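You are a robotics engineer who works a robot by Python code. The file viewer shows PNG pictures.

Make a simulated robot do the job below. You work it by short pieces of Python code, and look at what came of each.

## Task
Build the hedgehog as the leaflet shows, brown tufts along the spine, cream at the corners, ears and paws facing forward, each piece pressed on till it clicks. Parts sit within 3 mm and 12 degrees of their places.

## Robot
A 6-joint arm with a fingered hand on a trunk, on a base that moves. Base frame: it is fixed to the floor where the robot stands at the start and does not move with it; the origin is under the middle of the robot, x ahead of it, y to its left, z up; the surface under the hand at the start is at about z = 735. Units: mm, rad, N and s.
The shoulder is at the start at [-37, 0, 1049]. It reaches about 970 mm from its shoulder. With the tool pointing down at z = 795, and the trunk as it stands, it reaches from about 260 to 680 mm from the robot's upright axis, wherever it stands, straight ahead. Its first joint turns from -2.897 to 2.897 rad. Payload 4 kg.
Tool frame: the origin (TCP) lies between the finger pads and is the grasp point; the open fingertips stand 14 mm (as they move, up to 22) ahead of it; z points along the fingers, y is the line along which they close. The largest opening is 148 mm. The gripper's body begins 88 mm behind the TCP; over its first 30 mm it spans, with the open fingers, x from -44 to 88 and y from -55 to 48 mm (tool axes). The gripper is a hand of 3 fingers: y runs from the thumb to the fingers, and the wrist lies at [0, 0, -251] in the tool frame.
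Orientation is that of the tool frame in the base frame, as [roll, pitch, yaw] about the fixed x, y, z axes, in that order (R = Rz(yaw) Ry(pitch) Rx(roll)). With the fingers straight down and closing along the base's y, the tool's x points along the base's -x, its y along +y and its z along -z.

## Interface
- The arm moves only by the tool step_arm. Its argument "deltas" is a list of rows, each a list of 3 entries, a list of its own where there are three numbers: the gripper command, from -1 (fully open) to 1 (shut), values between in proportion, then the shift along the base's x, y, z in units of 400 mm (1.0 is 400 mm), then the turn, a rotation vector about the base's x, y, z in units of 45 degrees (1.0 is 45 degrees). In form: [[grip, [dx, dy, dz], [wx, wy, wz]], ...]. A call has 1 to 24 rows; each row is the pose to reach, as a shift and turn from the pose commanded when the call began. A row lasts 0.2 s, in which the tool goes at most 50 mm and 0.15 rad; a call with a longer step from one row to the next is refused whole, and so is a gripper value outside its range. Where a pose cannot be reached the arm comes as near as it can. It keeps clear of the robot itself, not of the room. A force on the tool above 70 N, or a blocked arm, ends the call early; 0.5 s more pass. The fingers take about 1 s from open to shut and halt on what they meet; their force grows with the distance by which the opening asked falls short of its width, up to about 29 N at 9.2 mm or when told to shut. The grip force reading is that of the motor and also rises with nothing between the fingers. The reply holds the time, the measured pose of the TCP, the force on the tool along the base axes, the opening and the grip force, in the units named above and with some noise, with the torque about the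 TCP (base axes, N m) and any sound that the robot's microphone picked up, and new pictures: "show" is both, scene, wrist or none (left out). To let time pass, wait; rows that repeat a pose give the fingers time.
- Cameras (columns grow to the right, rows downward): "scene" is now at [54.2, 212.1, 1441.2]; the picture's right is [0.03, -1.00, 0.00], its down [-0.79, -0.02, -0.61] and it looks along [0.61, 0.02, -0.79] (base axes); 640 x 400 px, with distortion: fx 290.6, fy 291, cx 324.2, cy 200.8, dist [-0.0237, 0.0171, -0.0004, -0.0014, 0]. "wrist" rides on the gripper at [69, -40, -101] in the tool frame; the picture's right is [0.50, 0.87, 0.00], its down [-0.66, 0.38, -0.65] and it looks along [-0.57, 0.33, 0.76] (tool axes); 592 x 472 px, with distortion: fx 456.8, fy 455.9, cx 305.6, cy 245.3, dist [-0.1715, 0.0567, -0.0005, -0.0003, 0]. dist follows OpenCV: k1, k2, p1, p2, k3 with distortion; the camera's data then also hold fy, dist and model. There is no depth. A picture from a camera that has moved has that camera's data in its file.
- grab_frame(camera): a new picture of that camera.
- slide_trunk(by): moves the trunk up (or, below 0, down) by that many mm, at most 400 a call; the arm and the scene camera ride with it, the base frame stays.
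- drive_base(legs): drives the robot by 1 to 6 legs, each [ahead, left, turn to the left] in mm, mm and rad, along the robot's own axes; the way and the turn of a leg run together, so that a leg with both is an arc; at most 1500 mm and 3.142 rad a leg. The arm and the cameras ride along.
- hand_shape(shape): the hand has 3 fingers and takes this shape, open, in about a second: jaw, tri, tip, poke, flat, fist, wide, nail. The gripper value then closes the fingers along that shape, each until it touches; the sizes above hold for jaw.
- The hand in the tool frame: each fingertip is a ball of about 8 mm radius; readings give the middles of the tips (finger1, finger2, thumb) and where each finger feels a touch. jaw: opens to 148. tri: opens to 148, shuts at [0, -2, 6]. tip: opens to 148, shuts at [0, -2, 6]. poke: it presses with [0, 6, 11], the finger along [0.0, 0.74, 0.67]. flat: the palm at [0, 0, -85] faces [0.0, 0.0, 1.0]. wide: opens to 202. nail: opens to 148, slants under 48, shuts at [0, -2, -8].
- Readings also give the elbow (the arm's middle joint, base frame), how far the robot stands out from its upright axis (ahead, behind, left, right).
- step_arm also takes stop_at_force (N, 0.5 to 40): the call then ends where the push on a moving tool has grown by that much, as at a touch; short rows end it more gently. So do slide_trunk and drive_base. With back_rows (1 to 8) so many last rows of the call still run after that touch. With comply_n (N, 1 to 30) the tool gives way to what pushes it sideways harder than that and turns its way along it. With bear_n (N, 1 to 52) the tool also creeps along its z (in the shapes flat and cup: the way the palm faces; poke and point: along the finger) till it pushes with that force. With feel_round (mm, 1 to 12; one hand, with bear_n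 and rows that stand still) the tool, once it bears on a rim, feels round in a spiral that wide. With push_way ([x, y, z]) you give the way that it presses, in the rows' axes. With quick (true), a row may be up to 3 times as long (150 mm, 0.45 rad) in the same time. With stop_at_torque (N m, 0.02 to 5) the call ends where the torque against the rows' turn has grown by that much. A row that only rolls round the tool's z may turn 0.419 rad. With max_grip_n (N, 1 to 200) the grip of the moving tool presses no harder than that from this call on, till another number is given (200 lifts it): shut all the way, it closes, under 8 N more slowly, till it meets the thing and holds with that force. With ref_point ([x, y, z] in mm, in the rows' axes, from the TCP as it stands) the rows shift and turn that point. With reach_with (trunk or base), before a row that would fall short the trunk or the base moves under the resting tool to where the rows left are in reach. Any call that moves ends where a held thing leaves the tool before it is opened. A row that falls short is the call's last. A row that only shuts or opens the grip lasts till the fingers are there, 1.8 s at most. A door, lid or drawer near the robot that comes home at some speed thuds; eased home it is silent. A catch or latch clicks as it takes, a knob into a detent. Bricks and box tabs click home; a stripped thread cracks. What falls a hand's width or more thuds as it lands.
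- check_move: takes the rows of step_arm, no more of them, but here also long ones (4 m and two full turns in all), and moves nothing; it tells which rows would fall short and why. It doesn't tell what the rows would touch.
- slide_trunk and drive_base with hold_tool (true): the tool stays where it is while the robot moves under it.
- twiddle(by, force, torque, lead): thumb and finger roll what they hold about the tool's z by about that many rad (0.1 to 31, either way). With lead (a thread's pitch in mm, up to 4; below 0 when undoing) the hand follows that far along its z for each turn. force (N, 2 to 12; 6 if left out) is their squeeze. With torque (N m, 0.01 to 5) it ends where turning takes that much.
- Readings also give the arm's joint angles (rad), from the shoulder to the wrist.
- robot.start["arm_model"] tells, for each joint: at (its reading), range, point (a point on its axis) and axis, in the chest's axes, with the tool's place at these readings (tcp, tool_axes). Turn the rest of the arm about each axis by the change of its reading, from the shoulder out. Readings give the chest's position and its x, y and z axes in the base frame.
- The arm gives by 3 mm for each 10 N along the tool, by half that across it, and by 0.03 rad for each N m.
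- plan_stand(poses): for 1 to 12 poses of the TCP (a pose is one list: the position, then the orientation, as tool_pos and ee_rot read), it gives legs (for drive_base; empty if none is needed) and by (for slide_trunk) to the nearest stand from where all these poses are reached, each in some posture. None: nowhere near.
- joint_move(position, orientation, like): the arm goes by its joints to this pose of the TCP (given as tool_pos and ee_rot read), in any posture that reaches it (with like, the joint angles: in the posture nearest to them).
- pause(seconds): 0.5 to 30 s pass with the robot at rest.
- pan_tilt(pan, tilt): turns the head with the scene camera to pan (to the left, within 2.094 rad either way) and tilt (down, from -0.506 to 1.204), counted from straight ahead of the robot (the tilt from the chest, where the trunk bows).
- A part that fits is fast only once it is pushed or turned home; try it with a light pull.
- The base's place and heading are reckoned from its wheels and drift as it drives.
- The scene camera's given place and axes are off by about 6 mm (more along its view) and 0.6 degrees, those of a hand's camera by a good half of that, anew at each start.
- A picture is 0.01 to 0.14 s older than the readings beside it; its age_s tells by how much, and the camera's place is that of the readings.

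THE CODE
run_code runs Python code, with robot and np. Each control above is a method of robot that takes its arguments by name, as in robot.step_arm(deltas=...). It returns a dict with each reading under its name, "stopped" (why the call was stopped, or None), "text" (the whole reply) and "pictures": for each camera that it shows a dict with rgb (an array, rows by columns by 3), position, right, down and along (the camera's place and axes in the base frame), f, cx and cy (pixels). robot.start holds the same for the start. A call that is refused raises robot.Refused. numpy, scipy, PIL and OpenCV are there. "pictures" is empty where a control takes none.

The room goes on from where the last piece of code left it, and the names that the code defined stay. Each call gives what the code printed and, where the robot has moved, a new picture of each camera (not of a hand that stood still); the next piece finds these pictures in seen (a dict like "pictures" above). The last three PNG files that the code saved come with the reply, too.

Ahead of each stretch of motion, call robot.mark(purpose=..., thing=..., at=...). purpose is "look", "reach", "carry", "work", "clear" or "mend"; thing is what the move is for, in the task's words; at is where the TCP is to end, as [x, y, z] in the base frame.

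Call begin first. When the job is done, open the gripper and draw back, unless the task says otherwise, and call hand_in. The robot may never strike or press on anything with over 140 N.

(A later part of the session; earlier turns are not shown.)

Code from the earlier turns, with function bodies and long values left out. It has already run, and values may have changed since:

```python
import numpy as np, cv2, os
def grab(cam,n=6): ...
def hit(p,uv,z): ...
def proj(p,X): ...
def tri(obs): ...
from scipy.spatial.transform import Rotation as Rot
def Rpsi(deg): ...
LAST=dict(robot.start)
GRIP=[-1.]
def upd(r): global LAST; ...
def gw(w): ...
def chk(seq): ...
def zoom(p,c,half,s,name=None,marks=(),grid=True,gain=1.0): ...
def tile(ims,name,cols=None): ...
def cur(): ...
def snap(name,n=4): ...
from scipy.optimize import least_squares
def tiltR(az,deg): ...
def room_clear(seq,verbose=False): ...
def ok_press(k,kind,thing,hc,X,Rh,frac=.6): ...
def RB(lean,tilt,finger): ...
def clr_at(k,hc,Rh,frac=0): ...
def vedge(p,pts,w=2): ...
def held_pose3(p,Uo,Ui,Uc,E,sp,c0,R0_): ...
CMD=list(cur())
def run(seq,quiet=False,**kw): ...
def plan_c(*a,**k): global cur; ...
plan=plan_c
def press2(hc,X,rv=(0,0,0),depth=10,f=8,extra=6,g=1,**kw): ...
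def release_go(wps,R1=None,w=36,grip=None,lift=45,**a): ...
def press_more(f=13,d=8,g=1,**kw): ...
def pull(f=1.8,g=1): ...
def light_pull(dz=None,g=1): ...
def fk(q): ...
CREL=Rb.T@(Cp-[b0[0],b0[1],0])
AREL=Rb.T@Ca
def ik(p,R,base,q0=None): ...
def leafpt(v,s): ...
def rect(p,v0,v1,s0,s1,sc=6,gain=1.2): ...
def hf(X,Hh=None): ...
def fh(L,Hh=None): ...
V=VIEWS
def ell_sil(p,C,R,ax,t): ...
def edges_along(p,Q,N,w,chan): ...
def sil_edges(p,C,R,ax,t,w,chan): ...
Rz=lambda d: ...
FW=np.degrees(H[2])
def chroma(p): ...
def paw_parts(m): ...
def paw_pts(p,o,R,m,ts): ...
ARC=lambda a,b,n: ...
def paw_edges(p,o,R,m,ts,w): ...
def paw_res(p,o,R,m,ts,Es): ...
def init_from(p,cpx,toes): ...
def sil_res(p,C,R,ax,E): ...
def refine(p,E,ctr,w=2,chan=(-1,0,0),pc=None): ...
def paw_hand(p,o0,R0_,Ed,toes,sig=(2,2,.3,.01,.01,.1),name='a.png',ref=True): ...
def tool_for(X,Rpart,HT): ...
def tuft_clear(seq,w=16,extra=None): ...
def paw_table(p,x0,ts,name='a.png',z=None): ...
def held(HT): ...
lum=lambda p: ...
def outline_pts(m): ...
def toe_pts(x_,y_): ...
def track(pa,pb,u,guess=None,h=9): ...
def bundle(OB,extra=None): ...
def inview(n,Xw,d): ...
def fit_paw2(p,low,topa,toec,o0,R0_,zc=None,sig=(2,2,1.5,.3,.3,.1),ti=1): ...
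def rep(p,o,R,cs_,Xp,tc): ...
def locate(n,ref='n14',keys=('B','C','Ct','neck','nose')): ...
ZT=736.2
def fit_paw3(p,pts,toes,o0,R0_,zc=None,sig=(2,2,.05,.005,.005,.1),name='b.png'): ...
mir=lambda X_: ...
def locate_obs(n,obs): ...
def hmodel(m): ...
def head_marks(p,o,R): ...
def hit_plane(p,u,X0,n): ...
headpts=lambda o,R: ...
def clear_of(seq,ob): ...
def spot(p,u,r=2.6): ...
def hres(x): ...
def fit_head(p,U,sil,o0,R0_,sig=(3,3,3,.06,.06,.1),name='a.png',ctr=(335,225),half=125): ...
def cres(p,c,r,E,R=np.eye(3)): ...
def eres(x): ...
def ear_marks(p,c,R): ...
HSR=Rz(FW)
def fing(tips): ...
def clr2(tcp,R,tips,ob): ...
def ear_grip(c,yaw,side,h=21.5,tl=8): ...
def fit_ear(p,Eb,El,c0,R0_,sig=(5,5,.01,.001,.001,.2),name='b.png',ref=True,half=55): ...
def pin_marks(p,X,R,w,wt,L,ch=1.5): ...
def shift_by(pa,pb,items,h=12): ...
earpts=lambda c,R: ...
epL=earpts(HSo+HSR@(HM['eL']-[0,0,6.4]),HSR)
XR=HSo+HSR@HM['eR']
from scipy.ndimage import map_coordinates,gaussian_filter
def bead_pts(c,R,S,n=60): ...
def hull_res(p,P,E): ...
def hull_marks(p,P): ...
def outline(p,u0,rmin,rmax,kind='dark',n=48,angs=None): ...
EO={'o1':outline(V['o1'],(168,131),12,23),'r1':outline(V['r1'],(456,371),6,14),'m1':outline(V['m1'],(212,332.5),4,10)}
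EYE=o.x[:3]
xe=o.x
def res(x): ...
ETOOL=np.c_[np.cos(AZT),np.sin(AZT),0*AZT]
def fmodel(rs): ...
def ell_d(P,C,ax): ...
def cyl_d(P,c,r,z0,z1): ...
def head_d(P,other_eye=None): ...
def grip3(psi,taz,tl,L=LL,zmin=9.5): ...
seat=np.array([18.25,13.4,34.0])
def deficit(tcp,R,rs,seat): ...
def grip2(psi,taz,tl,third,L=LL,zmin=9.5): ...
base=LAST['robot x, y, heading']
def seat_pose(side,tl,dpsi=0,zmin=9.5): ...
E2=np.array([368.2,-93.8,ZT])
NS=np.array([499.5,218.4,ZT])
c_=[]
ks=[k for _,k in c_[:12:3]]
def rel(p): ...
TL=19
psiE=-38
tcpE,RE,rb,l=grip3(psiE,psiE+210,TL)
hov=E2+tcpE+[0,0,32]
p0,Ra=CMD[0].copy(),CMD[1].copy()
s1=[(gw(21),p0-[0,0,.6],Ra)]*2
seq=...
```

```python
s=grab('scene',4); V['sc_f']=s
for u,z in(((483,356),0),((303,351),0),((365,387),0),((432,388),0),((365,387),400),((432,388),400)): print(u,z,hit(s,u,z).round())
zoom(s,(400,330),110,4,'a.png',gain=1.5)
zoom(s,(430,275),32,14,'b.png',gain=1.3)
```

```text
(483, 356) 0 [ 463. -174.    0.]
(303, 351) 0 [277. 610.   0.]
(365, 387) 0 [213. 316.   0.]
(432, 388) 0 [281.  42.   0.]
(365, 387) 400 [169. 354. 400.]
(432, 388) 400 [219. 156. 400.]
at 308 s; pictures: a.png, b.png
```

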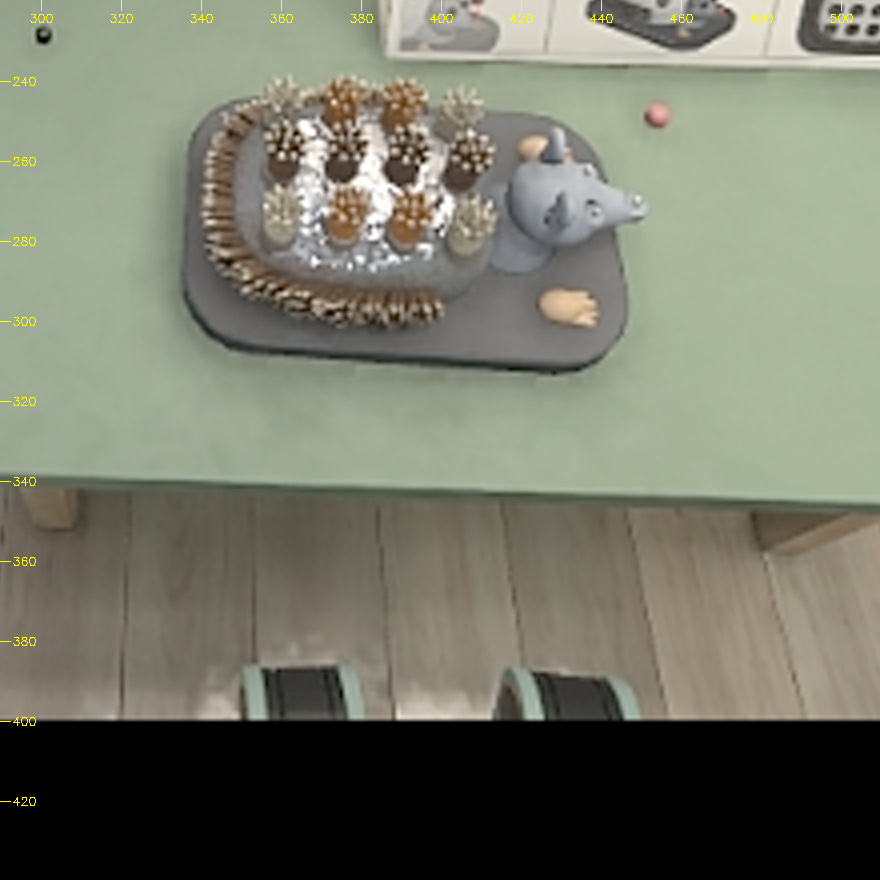

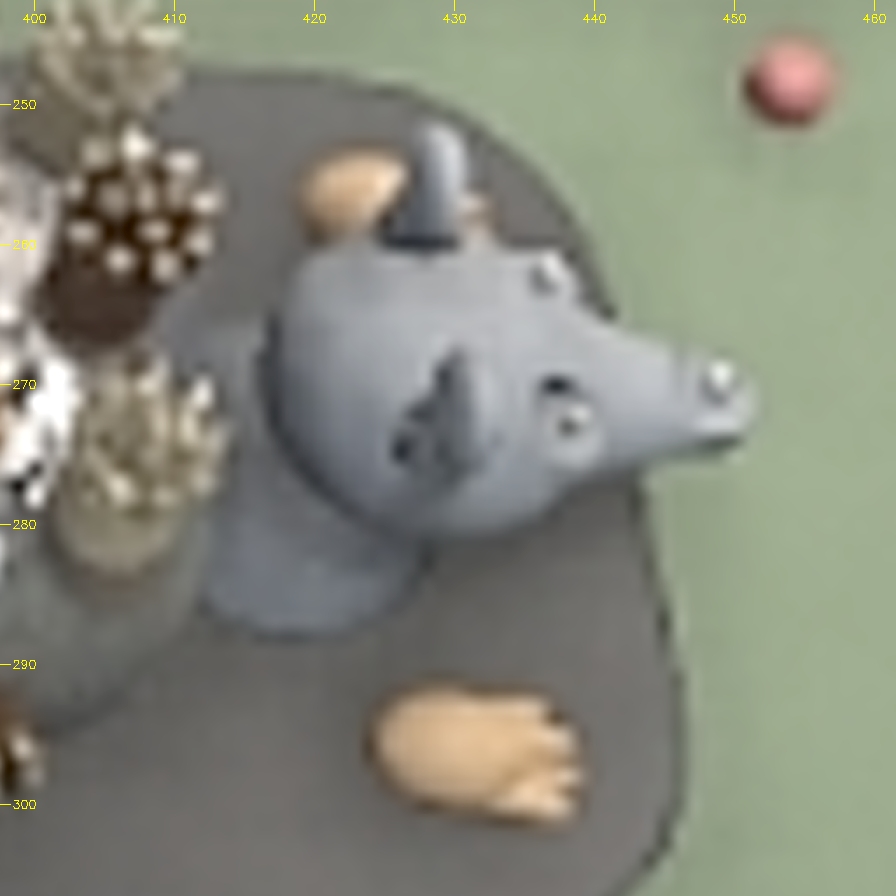

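```python
robot.mark(purpose="reach",thing="first eye",at=(E2+tcpE).tolist())
pb=np.array(LAST['tool_pos'])
r=upd(robot.slide_trunk(by=-120)); print(r['text'])
print(np.array(r['tool_pos'])-pb)
CMD[0]=CMD[0]+[0,0,-120]
p=snap('s1')
u=proj(p,E2+[0,0,5])[0]; print(u)
zoom(p,u,40,9,'a.png',gain=1.6,marks=[hull_marks(p,bead_pts(E2,np.eye(3),EYE))])
```

```text
clock: 310.4
tool_pos: [363.0, -94.7, 784.9]
ee_rot: [2.97, 0.286, 2.454]
wrist_force: [-0.1, -0.3, 0.1]
moment: [-0.04, -0.01, 0.0]
gripper_width: 23.8
finger_force: 0.0
shape: tip
fingertips: [[17.0, 9.0, 4.5], [-17.3, 10.0, 6.2], [0.4, -20.2, 6.2]]
joint angles: [1.169, 0.237, 0.0, 2.138, 0.852, 0.597, -2.508]
elbow: [176.1, 147.0, 1265.4]
trunk travel left (down, up): [-80.0, 237.0]
robot x, y, heading: [54.0, 232.7, 0.232]
stands out: [275.0, 317.0, 332.0, 434.0]
chest position: [-4.4, 220.8, 934.4]
chest axes: [[0.948, 0.2259, -0.2244], [-0.2318, 0.9728, 0.0001], [0.2183, 0.0519, 0.9745]]
head pan, tilt: [0.028, 0.918]
stops so far: 1
[  -1.9   -2.6 -121.5]
[311.   129.48]
at 310 s; pictures: scene, wrist, a.png
```

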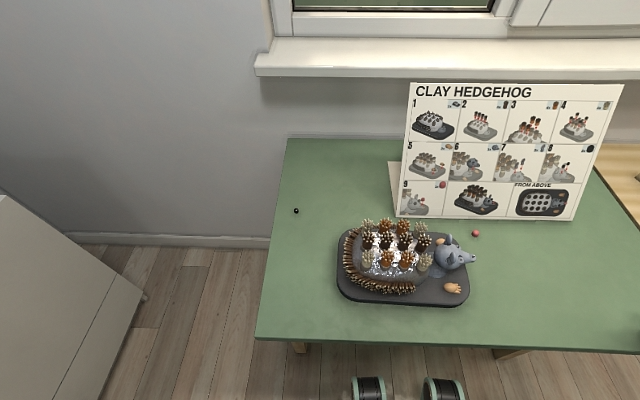

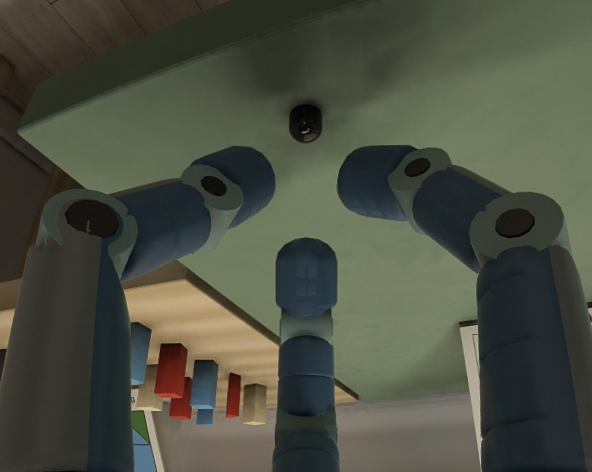

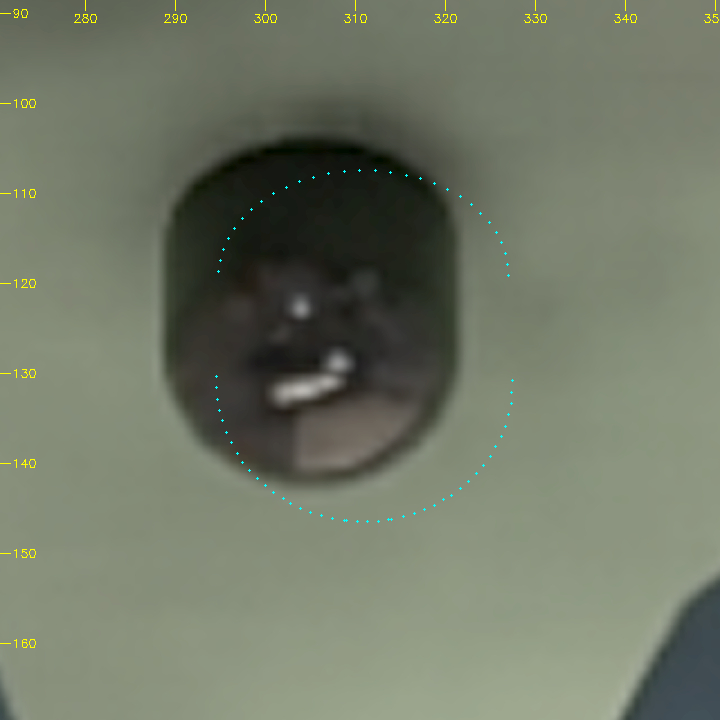

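```python
Rb=Rot.from_euler('z',base[2]).as_matrix()
CREL_hi,AREL_hi=CREL.copy(),AREL.copy()
CREL=Rb.T@(np.array(LAST['chest position'])-[base[0],base[1],0]); AREL=Rb.T@np.array(LAST['chest axes']).T; print(CREL,CREL_hi,AREL,AREL_hi)
print(ik(np.array(LAST['tool_pos']),Rot.from_euler('xyz',LAST['ee_rot']).as_matrix(),base),LAST['joint angles'])
def fit_bead(p,E,S,c0,R=np.eye(3),free=(0,1),name=None,sig=None,gain=1.7):
    c0=np.array(c0,float)
    def pose(y):
        d=np.zeros(6); d[list(free)]=y; Rr=Rot.from_rotvec(d[3:]).as_matrix()@R; L=np.array([0,0,S[1]]); return c0+d[:3]+R@L-Rr@L,Rr
    def res(y):
        c,Rr=pose(y); return np.r_[hull_res(p,bead_pts(c,Rr,S),E)/.3,[] if sig is None else y/np.array(sig)]
    o=least_squares(res,np.zeros(len(free)),x_scale=[1 if f<3 else .05 for f in free],loss='soft_l1',diff_step=None); c,Rr=pose(o.x)
    print('bead',c,'axis',np.array2string(Rr[:,2],precision=3),'dome in tool',p['Rt'].T@(c+Rr@[0,0,S[1]]-p['tcp']),'rms px %.2f'%(np.std(o.fun[:len(E)])*.3))
    if name: zoom(p,proj(p,c+Rr@[0,0,5])[0],40,9,name,gain=gain,marks=[hull_marks(p,bead_pts(c,Rr,S))]+[[e] for e in E[::2]])
    return c,Rr
p=V['s1']; Es=outline(p,(305,123),12,24)
EO['s1']=Es
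def res(x): return np.concatenate([hull_res(V[k],bead_pts(np.r_[x[3+2*i:5+2*i],ZT],np.eye(3),x[:3]),EO[k]) for i,k in enumerate(EO)])
o=least_squares(res,np.r_[xe,E2[:2]],loss='soft_l1',f_scale=.3); print(o.x,np.std(o.fun)); EYE=o.x[:3]
cE,_=fit_bead(p,Es,EYE,E2,name='a.png')
def tips_fit(p,spec,r=9.6,name=None):
    out=[];mk=[]
    for i,(u0,angs) in spec.items():
        im=gaussian_filter(p['rgb'].astype(float),(.6,.6,0)); g=(im[...,1]-im[...,2])/(im.sum(2)+1)*300; E=[]
        for a in np.radians(angs):
            s=np.arange(22,42,.1); G=np.array(u0)+s[:,None]*[np.cos(a),np.sin(a)]; E.append(G[np.gradient(map_coordinates(g,[G[:,1],G[:,0]],order=3)).argmax()])
        E=np.array(E); t=p['tips'][i]
        o=least_squares(lambda y:np.r_[sil_res(p,p['tcp']+p['Rt']@(t+[y[0],y[1],0]),np.eye(3),(y[2],)*3,E),(y[2]-r)*1.],[0,0,r],loss='soft_l1',f_scale=.5)
        C=t+[o.x[0],o.x[1],0]; print(i,'read',t,'ball',C,'r %.1f'%o.x[2]); out.append(C)
        mk+=[proj(p,ell_sil(p,p['tcp']+p['Rt']@C,np.eye(3),(o.x[2],)*3,ARC(0,360,50)))]+[[e] for e in E]
    if name: zoom(p,(305,210),110,4,name,gain=1.4,marks=mk)
    return np.array(out)
T=tips_fit(p,{0:((370,180),np.arange(125,260,10)),1:((306,269),np.arange(195,346,10)),2:((243,180),np.arange(-95,50,10))},name='b.png'); print(T.mean(0))
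```

```text
[-59.59   1.75 934.4 ] [ -65.48    1.72 1054.3 ] [[ 0.97 -0.    0.22]
 [ 0.    1.    0.  ]
 [-0.22  0.    0.97]] [[ 0.98 -0.    0.18]
 [ 0.    1.    0.  ]
 [-0.18  0.    0.98]]
(array([ 1.17,  0.24,  0.  ,  2.13,  0.85,  0.6 , -2.51]), 0.0) [1.169, 0.237, 0.0, 2.138, 0.852, 0.597, -2.508]
[  5.79   5.62   5.11 368.41 -94.54 367.25 -92.81 367.19 -89.79 366.16 -95.61] 0.23364867503165293
bead [366.16 -95.61 736.2 ] axis [0. 0. 1.] dome in tool [ 9.68 -5.69 41.85] rms px 0.10
0 read [17.   9.   4.5] ball [20.71 10.7   4.5 ] r 10.4
1 read [-17.3  10.    6.2] ball [-19.74  11.67   6.2 ] r 10.4
2 read [  0.4 -20.2   6.2] ball [  0.48 -22.32   6.2 ] r 10.1
[0.48 0.02 5.63]
at 310 s; pictures: a.png, b.png
```

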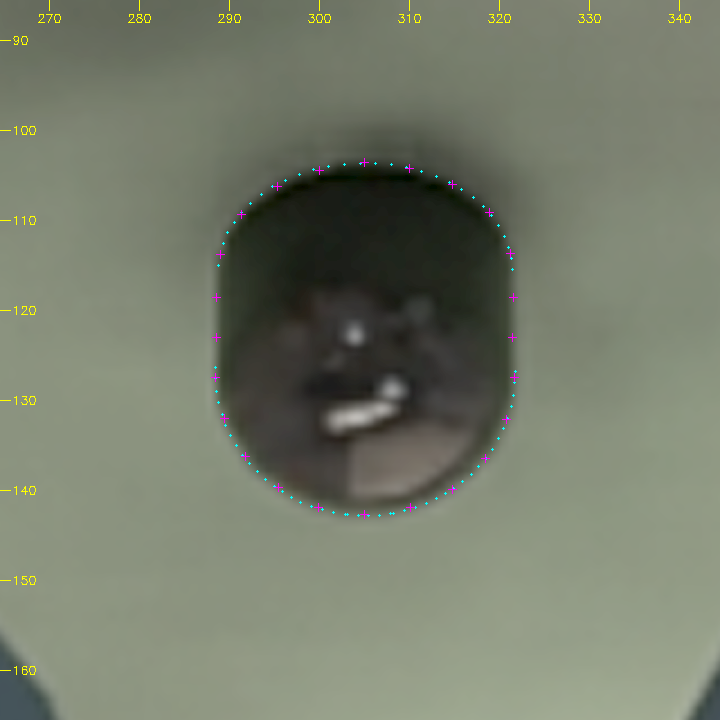

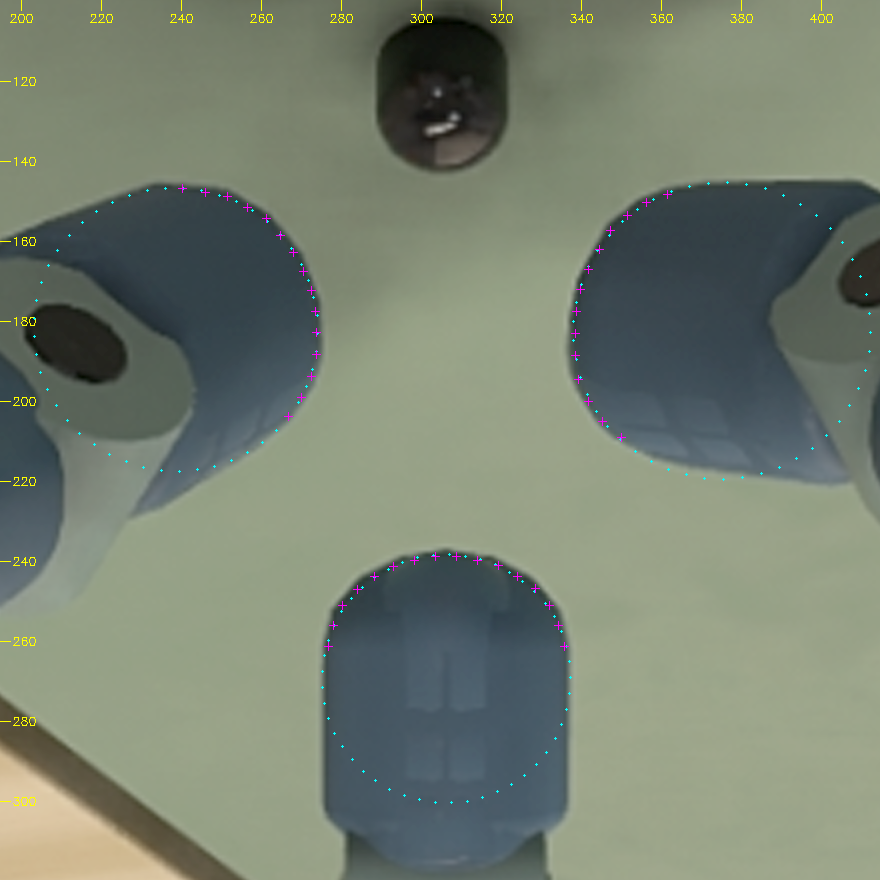

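```python
HC=np.array([.5,-.2,0])
def eye_tcp(c,R,zlow,rb=12.8):
    """TCP so that the hand's axis runs through the dome's centre, and the low tips' middles (when shut on it) stand zlow over c"""
    n=-R[:,2]; e=ETOOL@R.T; h=(zlow-EYE[1]-rb*e[:,2].min())/n[2]
    return np.array(c)+[0,0,EYE[1]]+n*h-R@(HC+[0,0,5.6]),h
pc,Rc_=cur(); tg,h=eye_tcp(cE,Rc_,9.3); print(tg,h,tg-pc)
robot.mark(purpose="reach",thing="first eye",at=tg.tolist())
seq=plan([CMD[0]+(tg-pc)*[1,1,.6],CMD[0]+(tg-pc)+[0,0,3]],None,grip=gw(18),v=12,grip_span=(0,.6))
r=run(seq)
p=snap('s2')
print('tips z',(p['tcp']+p['tips']@p['Rt'].T)[:,2]-ZT)
zoom(p,(305,190),60,7,'a.png',gain=1.6,marks=[hull_marks(p,bead_pts(cE,np.eye(3),EYE))])
```

```text
[362.86 -95.23 753.06] 6.1143282094665485 [ -0.3   -0.11 -31.98]
311.7 | [363.5, -93.6, 754.2] | wrist_for [-0.2, -0.3, -0.4] | moment [-0.01, -0.01, 0.02] | gripper_w 17.5 | finger_fo 0.1 | fingertip [[14.1, 8.2, 6.2], [-13.8, 8.0, 5.8], [0.0, -16.8, 5.3]] | joint ang [1.155, 0.297, 0.0, 2.161, 0.953, 0.538, -2.616] | psi -39.4 z [ 0.323 -0.044 -0.945]
   >> None ["joints allow a turn about the tool's z of: [5.585, -0.349]", 'stops so far: 1']
   e [-0.75 -0.2  -1.34]
tips z [ 9.77 18.   10.49]
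at 312 s; pictures: scene, wrist, a.png
```

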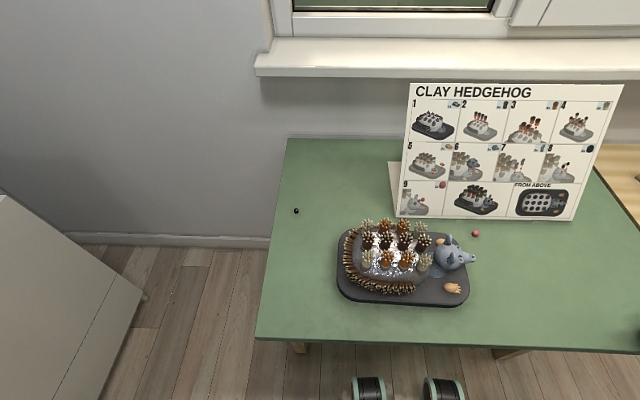

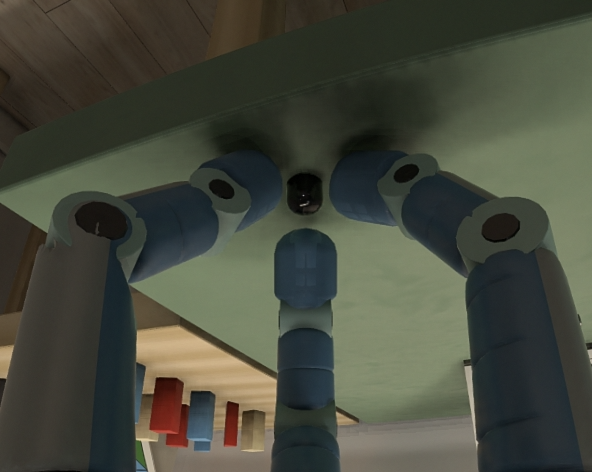

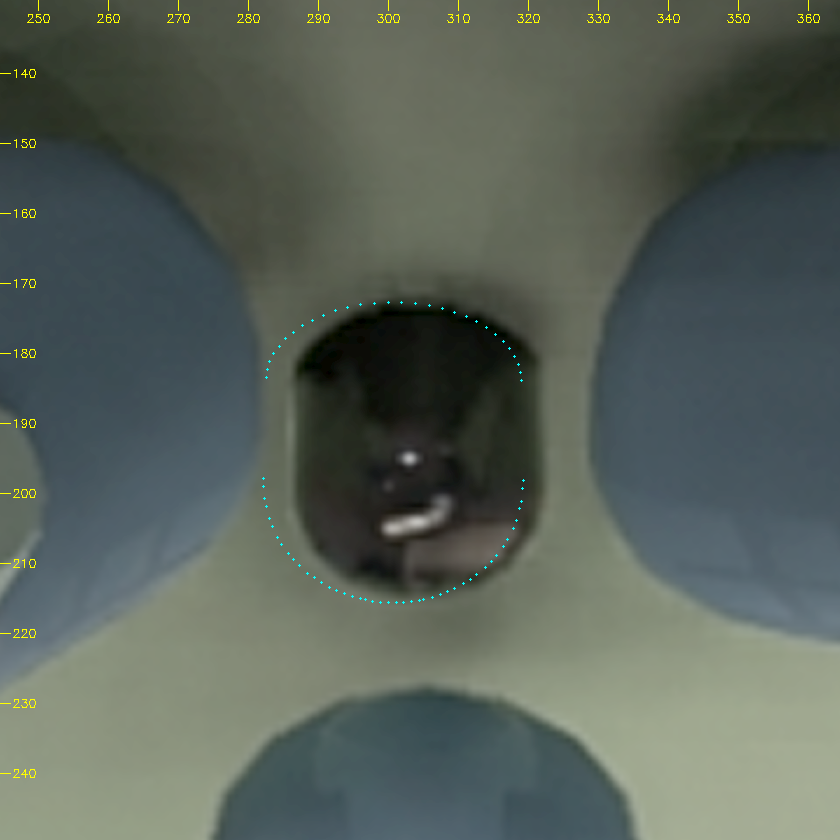

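```python
p=V['s2']; Es=outline(p,(304.3,194),14,24,angs=np.arange(-160,-19,8))
cE2,_=fit_bead(p,Es,EYE,cE,name='a.png')
pc,Rc_=cur(); tg,h=eye_tcp(cE2,Rc_,9.3); print(tg,h,tg-pc)
d=(tg-pc)*[1,1,0]; p0,Ra=CMD[0].copy(),CMD[1].copy()
seq=[(GRIP[0],p0+d+[0,0,-z],Ra) for z in(.3,1,1.7,2.4,3.1,3.8)]
r=run(seq,stop_at_force=1.5)
p=snap('s3')
print('tips z',(p['tcp']+p['tips']@p['Rt'].T)[:,2]-ZT)
Es=outline(p,(305,196),14,25,angs=np.arange(-160,-19,8))
cE3,_=fit_bead(p,Es,EYE,cE2,name='b.png')
pc,Rc_=cur(); tg,h=eye_tcp(cE3,Rc_,9.3); print(tg,h,tg-pc)
```

```text
bead [366.38 -94.53 736.2 ] axis [0. 0. 1.] dome in tool [ 0.63 -0.77 13.06] rms px 0.58
[363.07 -94.16 753.07] 6.125563265250463 [ 0.   -0.44 -1.39]
313.5 | [363.4, -94.6, 752.4] | wrist_for [0.5, 0.4, 1.0] | moment [0.05, 0.02, -0.01] | gripper_w 18.3 | finger_fo 0.1 | fingertip [[15.2, 9.4, 4.9], [-14.9, 8.5, 6.4], [0.0, -16.8, 5.3]] | joint ang [1.155, 0.302, 0.0, 2.157, 0.956, 0.536, -2.621] | psi -39.4 z [ 0.323 -0.044 -0.945]
   >> stopped in row 6: the force on the tool changed by as much as was asked; the commanded pose now lies on the row's line, as far along as the tool got ['touch: [-, -, [4.8, -17.9, 15.3]]', "joints allow a turn about the tool's z of: [5.585, -0.349]", 'stops so far: 1', "stopped in row 6: the force on the tool changed by as much as was asked; the commanded pose now lies on the row's line, as far along as the tool got"]
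   e [-0.85 -0.77  0.  ]
tips z [ 9.05 15.98  8.67]
bead [366.03 -94.63 736.2 ] axis [0. 0. 1.] dome in tool [ 1.    0.33 11.2 ] rms px 0.42
[362.73 -94.26 753.06] 6.116182982426458 [-0.22  0.75  0.43]
at 314 s; pictures: scene, wrist, a.png, b.png
```

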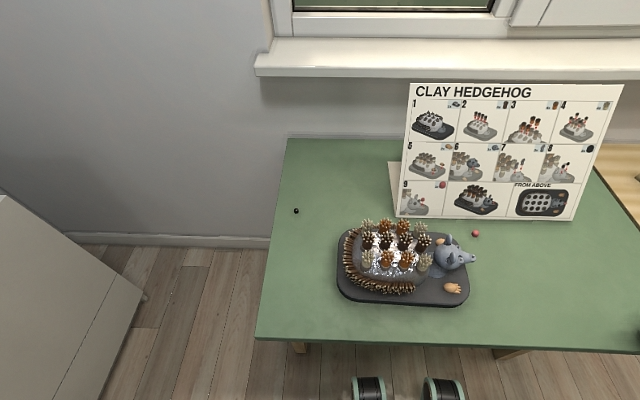

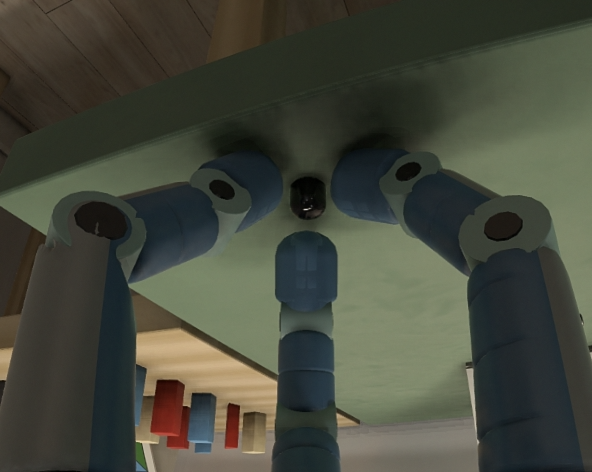

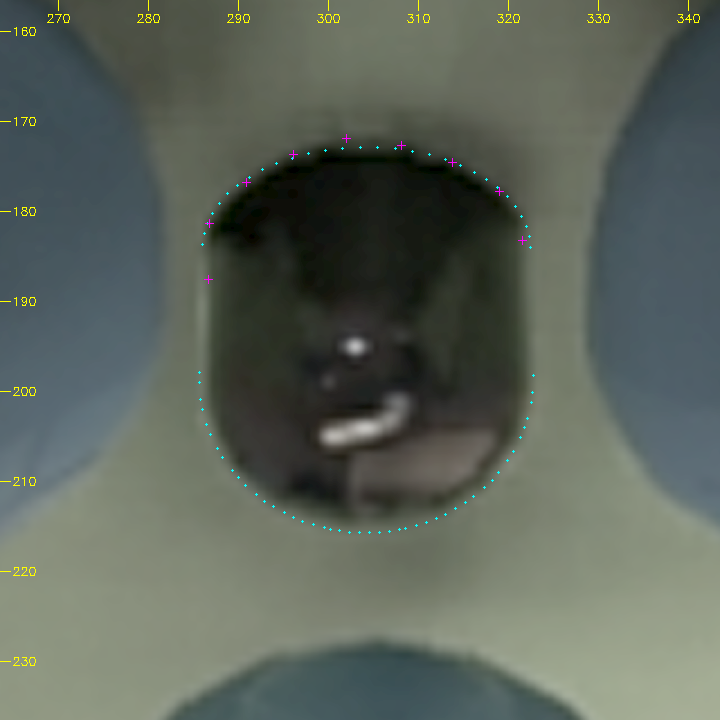

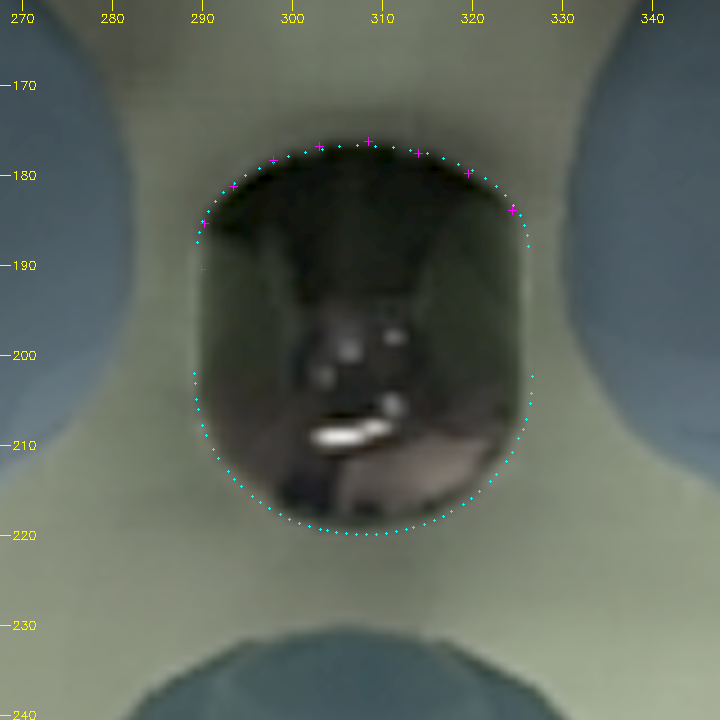

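```python
p=V['s3']; print('touch z',(p['tcp']+p['Rt']@[4.8,-17.9,15.3])[2]-ZT)
p0,Ra=CMD[0].copy(),CMD[1].copy()
r=run([(1,p0,Ra)]*2,max_grip_n=3)
p=snap('s4')
print('tips z',(p['tcp']+p['tips']@p['Rt'].T)[:,2]-ZT)
zoom(p,(305,195),45,9,'a.png',gain=2,marks=[hull_marks(p,bead_pts(cE3,np.eye(3),EYE))])
```

```text
touch z -2.3173397876906847
314.9 | [363.3, -93.4, 754.4] | wrist_for [0.3, 0.2, 2.0] | moment [0.04, 0.04, -0.02] | gripper_w 2.3 | finger_fo 2.7 | fingertip [[6.5, 2.3, 5.4], [-7.3, 4.9, 5.8], [-0.1, -9.4, 4.7]] | joint ang [1.155, 0.3, 0.0, 2.157, 0.956, 0.538, -2.621] | psi -39.4 z [ 0.323 -0.044 -0.945]
   >> None ['mean force: [-0.14, 0.14, 0.89]', 'touch: [[1.3, 1.5, 9.0], [-3.7, 1.4, 8.8], [-0.7, -3.6, 9.2]]', "joints allow a turn about the tool's z of: [5.585, -0.349]", 'stops so far: 1']
   e [-0.95  0.43  2.  ]
tips z [11.45 15.4  12.06]
at 315 s; pictures: scene, wrist, a.png
```

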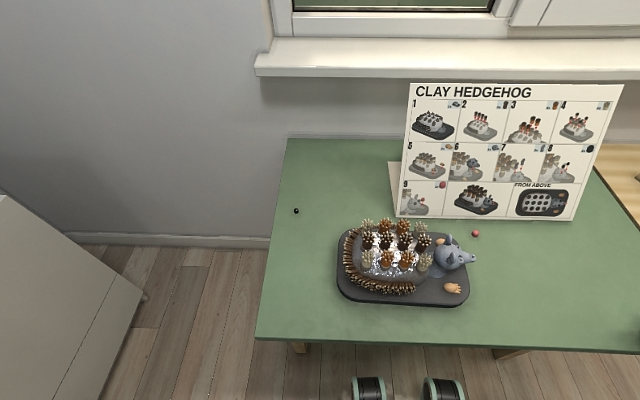

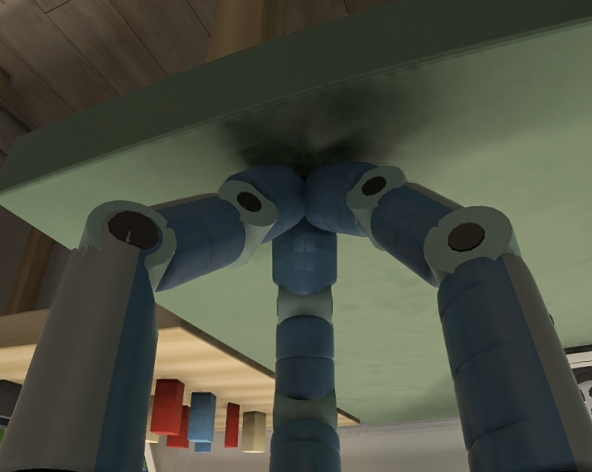

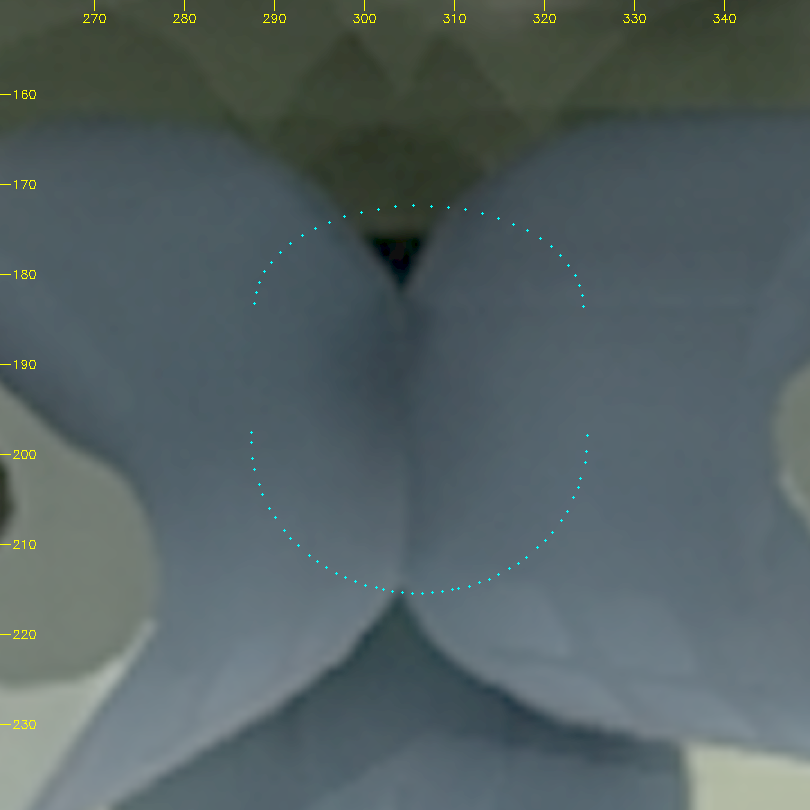

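```python
pp,RR,*_=seat_pose(-1,TL,3)
robot.mark(purpose="carry",thing="first eye",at=pp.tolist())
p0,Ra=CMD[0].copy(),CMD[1].copy()
r=run([(1,p0+[0,0,z],Ra) for z in(1.5,4,7)])
p=snap('s5',6)
a=zoom(V['s4'],(305,175),30,12,None,gain=2.2); b=zoom(p,(305,175),30,12,None,gain=2.2); tile([a,b],'a.png')
```

```text
316.1 | [362.0, -93.2, 759.2] | wrist_for [0.3, 0.4, -0.2] | moment [0.0, -0.01, 0.01] | gripper_w 1.4 | finger_fo 2.9 | fingertip [[5.9, 3.1, 4.3], [-7.2, 3.6, 4.9], [-0.5, -8.3, 4.7]] | joint ang [1.159, 0.288, 0.0, 2.159, 0.937, 0.546, -2.601] | psi -39.4 z [ 0.323 -0.044 -0.945]
   >> stopped in row 3: the held thing left the tool; the commanded pose is now the measured one ["joints allow a turn about the tool's z of: [5.585, -0.349]", 'stops so far: 1', 'stopped in row 3: the held thing left the tool; the commanded pose is now the measured one']
   e [0. 0. 0.]
at 316 s; pictures: scene, wrist, a.png
```

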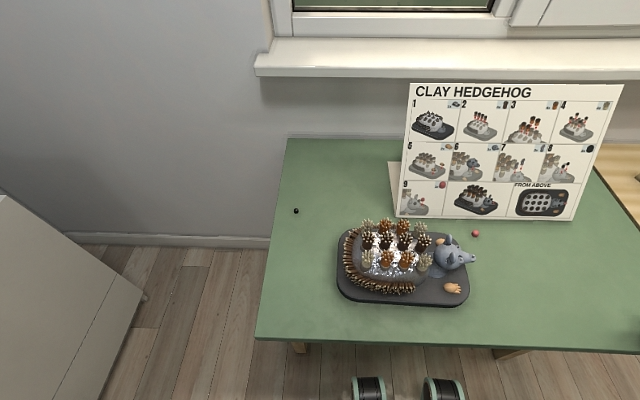

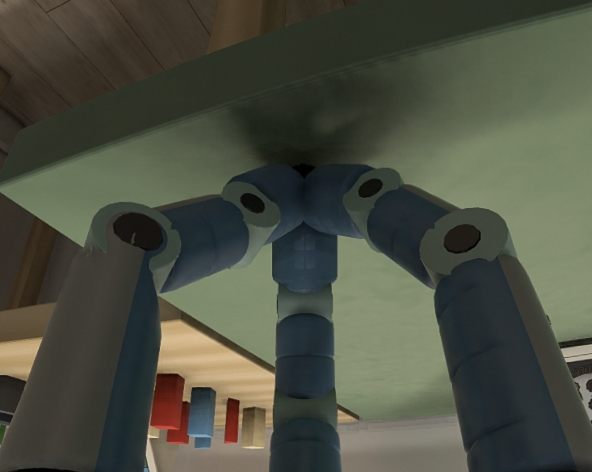

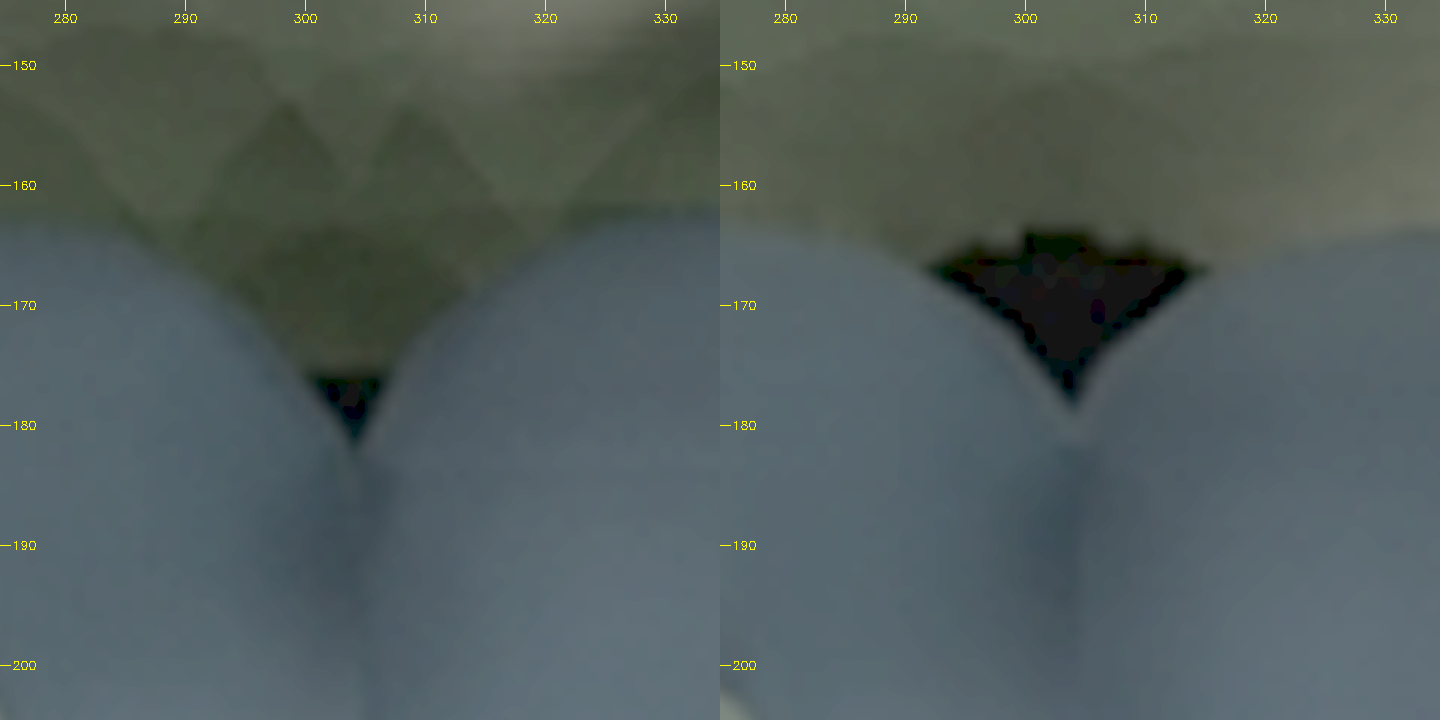

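```python
for k in('p2','p3','p4','p5'):
    p=V[k]; T=p['tips']; print(k,np.linalg.norm(T[:,:2]-T[:,:2].mean(0),axis=1).round(1),(p['tcp']+T@p['Rt'].T)[:,2].round(1))
def fmodel2(rs):
    P=[];Rr=[];kind=[]
    for i,r in enumerate(rs):
        k=(r-15)/15; e=ETOOL[i]; lat=np.array([-e[1],e[0],0])
        ch=[(r,5.6),(25.5+12.6*k,-13.6-k),(46+9.6*k,-39.2-3*k),(40,-90)] if i==0 else [(r,5.6),(31.4+12.8*k,-9.2-1.7*k),(44.7+9.1*k,-39.8-3*k),(40,-90)]
        for j,((a,b),rad) in enumerate(zip(zip(ch[:-1],ch[1:]),(9.5,10,11))):
            for t in np.linspace(0,1,7): q=np.array(a)*(1-t)+np.array(b)*t; P.append(e*q[0]+[0,0,q[1]]); Rr.append(min(rad,8+5*t) if j==0 else rad)
        for s in(-4,0,4):
            P.append(e*(r+(1.5 if i==0 else -.5))+lat*s+[0,0,14.4]); Rr.append(.8)
            P.append(e*(r+(6 if i==0 else 5))+lat*s+[0,0,(8 if i==0 else 10.5)]); Rr.append(.8)
    return np.array(P),np.array(Rr)
def deficit2(tcp,R,rs,s,give=0.):
    P,Rr=fmodel2(rs); W=s+tcp+P@R.T; zs=np.arange(0,16,.25); d=head_d(W[None]+zs[:,None,None]*[0,0,1.])
    out={}
    for k,v in d.items():
        bad=((v-Rr+give).min(1)<0); out[k]=float(zs[np.where(bad)[0].max()]) if bad.any() else 0
    return out,float((d['ear']-Rr).min())
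def pinch(psi,taz,tl,third,phi,L=11.9):
    """two fingers pinch; phi>0: the tips stand that many degrees short of the diameter"""
    R=tiltR(taz,tl)@Rpsi(psi); ij=[i for i in range(3) if i!=third]; m=-ETOOL[third]
    ax=R@(ETOOL[ij[0]]-ETOOL[ij[1]]); ax/=np.linalg.norm(ax); up=np.array([0,0,1.])-ax*ax[2]; up/=np.linalg.norm(up); sd=np.cross(up,ax); sd*=np.sign(sd@(R@m))
    ph=np.radians(phi)
    for l in np.radians(np.arange(0,60,.5)):
        s=L*np.cos(l)*np.cos(ph)/np.cos(np.radians(30)); mid=np.array([0,0,5.6])+up*L*np.sin(l)-sd*L*np.cos(l)*np.sin(ph); tcp=mid-R@(m*s/2+[0,0,5.6])
        rs=[s]*3; rs[third]=10; P,Rr=fmodel2(rs)
        if ((tcp+P@R.T)[:,2]-Rr).min()>=0: break
    return tcp,R,rs,float(np.degrees(np.arccos(np.cos(l)*np.cos(ph))))
res2=[]
for third in range(3):
  for tl in(0,4,8):
    for phi in(-10,0,10,18):
      for psi in range(0,360,5):
        if abs(((psi+(270,150,30)[third]-25)+180)%360-180)>45: continue
        for taz in (range(-60,300,40) if tl else [0]):
            tcp,R,rs,l=pinch(psi,taz,tl,third,phi)
            if l>34: continue
            d,ec=deficit2(tcp,R,rs,seat); res2.append((round(l,1),max(d.values()),third,tl,phi,psi,taz,{k:v for k,v in d.items() if v},round(ec,1)))
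for lm in(21,23,25,27,29,31):
    for third in range(3):
        c_=sorted([r_ for r_ in res2 if r_[0]<=lm and r_[2]==third],key=lambda b:(b[1],-b[-1])); print(lm,c_[:1])
```

```text
p2 [30.8 30.2 30.3] [749.6 750.2 769.4]
p3 [30.7 30.5 30.6] [816.1 815.7 835.9]
p4 [30.3 30.3 30.6] [789.1 787.9 808.2]
p5 [30.2 30.  30.5] [788.7 786.7 807.7]
21 [(20.0, 5.25, 0, 0, 0, 105, 0, {'skull': 5.25, 'snout': 1.5}, 0.2)]
21 [(20.0, 4.0, 1, 0, 0, 235, 0, {'skull': 4.0, 'ear': 2.75, 'snout': 1.25}, -1.2)]
21 [(20.0, 6.0, 2, 0, 0, 345, 0, {'skull': 6.0, 'snout': 1.75}, 0.2)]
23 [(22.3, 2.75, 0, 0, 10, 110, 0, {'skull': 2.75, 'ear': 1.5, 'snout': 1.0}, -0.5)]
23 [(22.3, 2.0, 1, 0, 10, 235, 0, {'skull': 2.0, 'snout': 1.0}, 0.5)]
23 [(22.3, 3.5, 2, 0, 10, 350, 0, {'skull': 3.5, 'ear': 1.5, 'snout': 1.5}, -0.5)]
25 [(25.0, 2.25, 0, 4, 10, 105, 140, {'skull': 2.25, 'snout': 0.25}, 1.4)]
25 [(23.6, 1.25, 1, 4, 10, 235, 220, {'skull': 1.25, 'ear': 1.25, 'snout': 1.0}, -0.6)]
25 [(25.0, 3.0, 2, 4, 10, 350, 140, {'skull': 2.25, 'ear': 3.0, 'snout': 0.5}, -0.8)]
27 [(26.7, 1.0, 0, 0, 18, 110, 0, {'skull': 1.0, 'snout': 0.75}, 0.7)]
27 [(26.7, 0.5, 1, 0, 18, 240, 0, {'snout': 0.5}, 0.3)]
27 [(26.7, 2.0, 2, 0, 18, 350, 0, {'skull': 2.0, 'snout': 1.25}, 0.7)]
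29 [(28.9, 0, 0, 4, 18, 110, 140, {}, 0.3)]
29 [(28.5, 0, 1, 4, 18, 235, 180, {}, 0.6)]
29 [(28.9, 0.75, 2, 4, 18, 350, 140, {'skull': 0.75, 'snout': 0.25}, 0.3)]
31 [(30.9, 0, 0, 8, 18, 105, 140, {}, 2.2)]
31 [(30.5, 0, 1, 4, 18, 230, 100, {}, 3.7)]
31 [(30.9, 0, 2, 8, 18, 350, 140, {}, 0.0)]
at 316 s; pictures: none, as the robot has not moved
```

```python
psiR=305+FW-360
tq,Rq,rsq,lq=pinch(305,0,0,2,10); print(tq,rsq,lq,deficit2(tq,Rq,rsq,seat*[1,-1,1]),deficit2(tq,Rq,[r_+2.5 for r_ in rsq],seat*[1,-1,1]))
RP=Rpsi(psiR)
MC=-ETOOL[2]
def pinch_tcp(c,R,m,d,z): return np.array(c)+[0,0,z]-R@(HC+m*d)
tg=pinch_tcp(cE3,RP,MC,9,15.3); print(tg,ik(tg,RP,base))
robot.mark(purpose="mend",thing="first eye",at=tg.tolist())
p0=CMD[0].copy()
GRIP[0]=gw(6)
seq=plan([p0+[0,0,10],tg+[0,0,16]],RP,grip=gw(22),v=10,rot_span=(.15,1),grip_span=(0,.3),round_=8)
chk(seq)
print([round(float(((s[1]+fmodel2([19]*3)[0]@s[2].T)[:,2]-fmodel2([19]*3)[1]).min()-ZT),1) for s in seq])
r=run(seq)
p=snap('s6')
u=proj(p,cE3+[0,0,5])[0]; print(u)
zoom(p,u,45,8,'a.png',gain=1.6,marks=[hull_marks(p,bead_pts(cE3,np.eye(3),EYE))])
```

```text
[ 7.52 -3.51 15.27] [np.float64(12.716090353489381), np.float64(12.716090353489381), 10] 22.268744495296882 ({'skull': 2.0, 'ear': 0, 'snout': 1.0, 'npin': 0}, 0.5474580772704236) ({'skull': 2.75, 'ear': 0.25, 'snout': 1.5, 'npin': 0}, -0.1873345115590137)
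[ 363.56 -103.84  751.5 ] (array([ 1.05,  0.39,  0.  ,  1.9 ,  0.29,  0.75, -0.24]), 0.0)
18 rows; every row is in reach
[4.3, 5.1, 6.2, 7.3, 8.4, 9.6, 10.8, 12.0, 13.0, 13.6, 14.1, 14.4, 14.6, 14.9, 15.2, 15.4, 15.8, 16.1]
320.7 | [365.0, -104.1, 768.5] | wrist_for [-0.2, 0.2, -0.3] | moment [0.03, 0.01, 0.0] | gripper_w 21.4 | finger_fo 0.1 | fingertip [[15.4, 9.8, 6.5], [-15.7, 9.4, 5.8], [0.3, -18.7, 4.9]] | joint ang [1.054, 0.365, 0.0, 1.894, 0.272, 0.787, -0.225] | psi -134.6 z [-0.003 -0.004 -1.   ]
   >> None ["joints allow a turn about the tool's z of: [3.142, -2.793]", 'stops so far: 1']
   e [ 1.44 -0.26  1.  ]
[304.4  150.08]
at 321 s; pictures: scene, wrist, a.png
```

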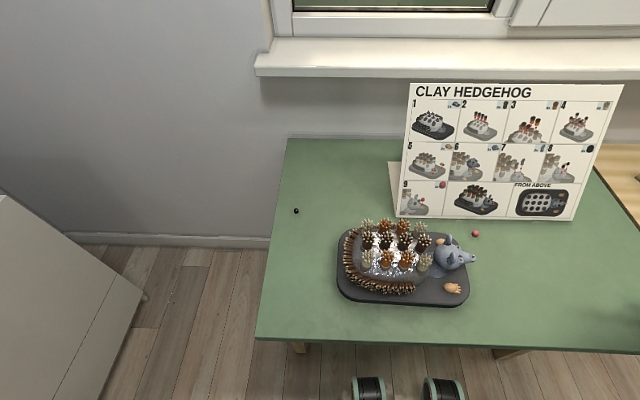

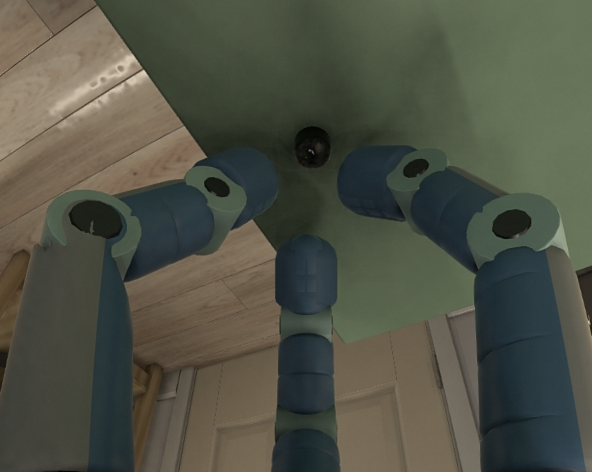

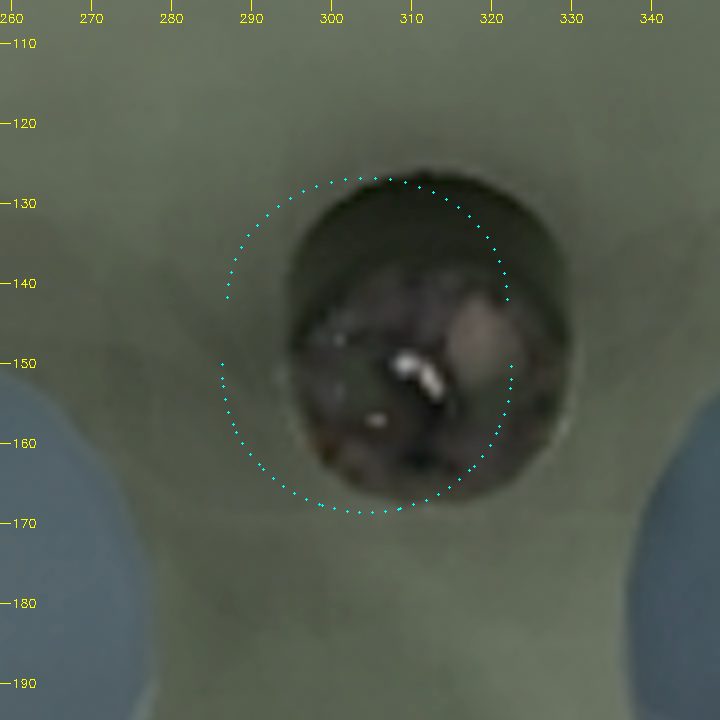

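```python
p=V['s6']; Es=outline(p,(312.3,147),13,24)
cE4,_=fit_bead(p,Es,EYE,cE3,name='a.png')
pc,Rc_=cur(); tg=pinch_tcp(cE4,Rc_,MC,9,15.3); d=tg-pc; print(d)
robot.mark(purpose="reach",thing="first eye",at=tg.tolist())
p0,Ra=CMD[0].copy(),CMD[1].copy()
seq=[(GRIP[0],p0+d*[a,a,0]+[0,0,z],Ra) for a,z in((.5,-3),(1,-7),(1,-11),(1,d[2]+3),(1,d[2]+1.5),(1,d[2]),(1,d[2]-1.2),(1,d[2]-2.4),(1,d[2]-3.5))]
r=run(seq,stop_at_force=2)
p=snap('s7')
print('tips z',(p['tcp']+p['tips']@p['Rt'].T)[:,2]-ZT)
zoom(p,(305,178),45,8,'b.png',gain=1.8,marks=[hull_marks(p,bead_pts(cE4,np.eye(3),EYE))])
```

```text
bead [368.5  -94.95 736.2 ] axis [0. 0. 1.] dome in tool [10.69 -3.67 25.62] rms px 0.30
[  2.35   0.87 -15.95]
323.0 | [367.4, -104.4, 750.0] | wrist_for [-0.2, -0.9, 0.8] | moment [-0.02, -0.01, -0.01] | gripper_w 21.6 | finger_fo 0.0 | fingertip [[15.4, 9.8, 6.5], [-15.7, 9.4, 5.8], [0.3, -18.7, 4.9]] | joint ang [1.042, 0.396, 0.0, 1.902, 0.283, 0.747, -0.23] | psi -134.5 z [-0.003 -0.004 -1.   ]
   >> stopped in row 9: the force on the tool changed by as much as was asked; the commanded pose now lies on the row's line, as far along as the tool got ['touch: [[16.8, 5.4, 15.9], -, -]', "joints allow a turn about the tool's z of: [3.142, -2.793]", 'stops so far: 1', "stopped in row 9: the force on the tool changed by as much as was asked; the commanded pose now lies on the row's line, as far along as the tool got"]
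   e [ 1.49 -1.43  0.  ]
tips z [7.47 8.31 9.11]
at 323 s; pictures: scene, wrist, a.png, b.png
```

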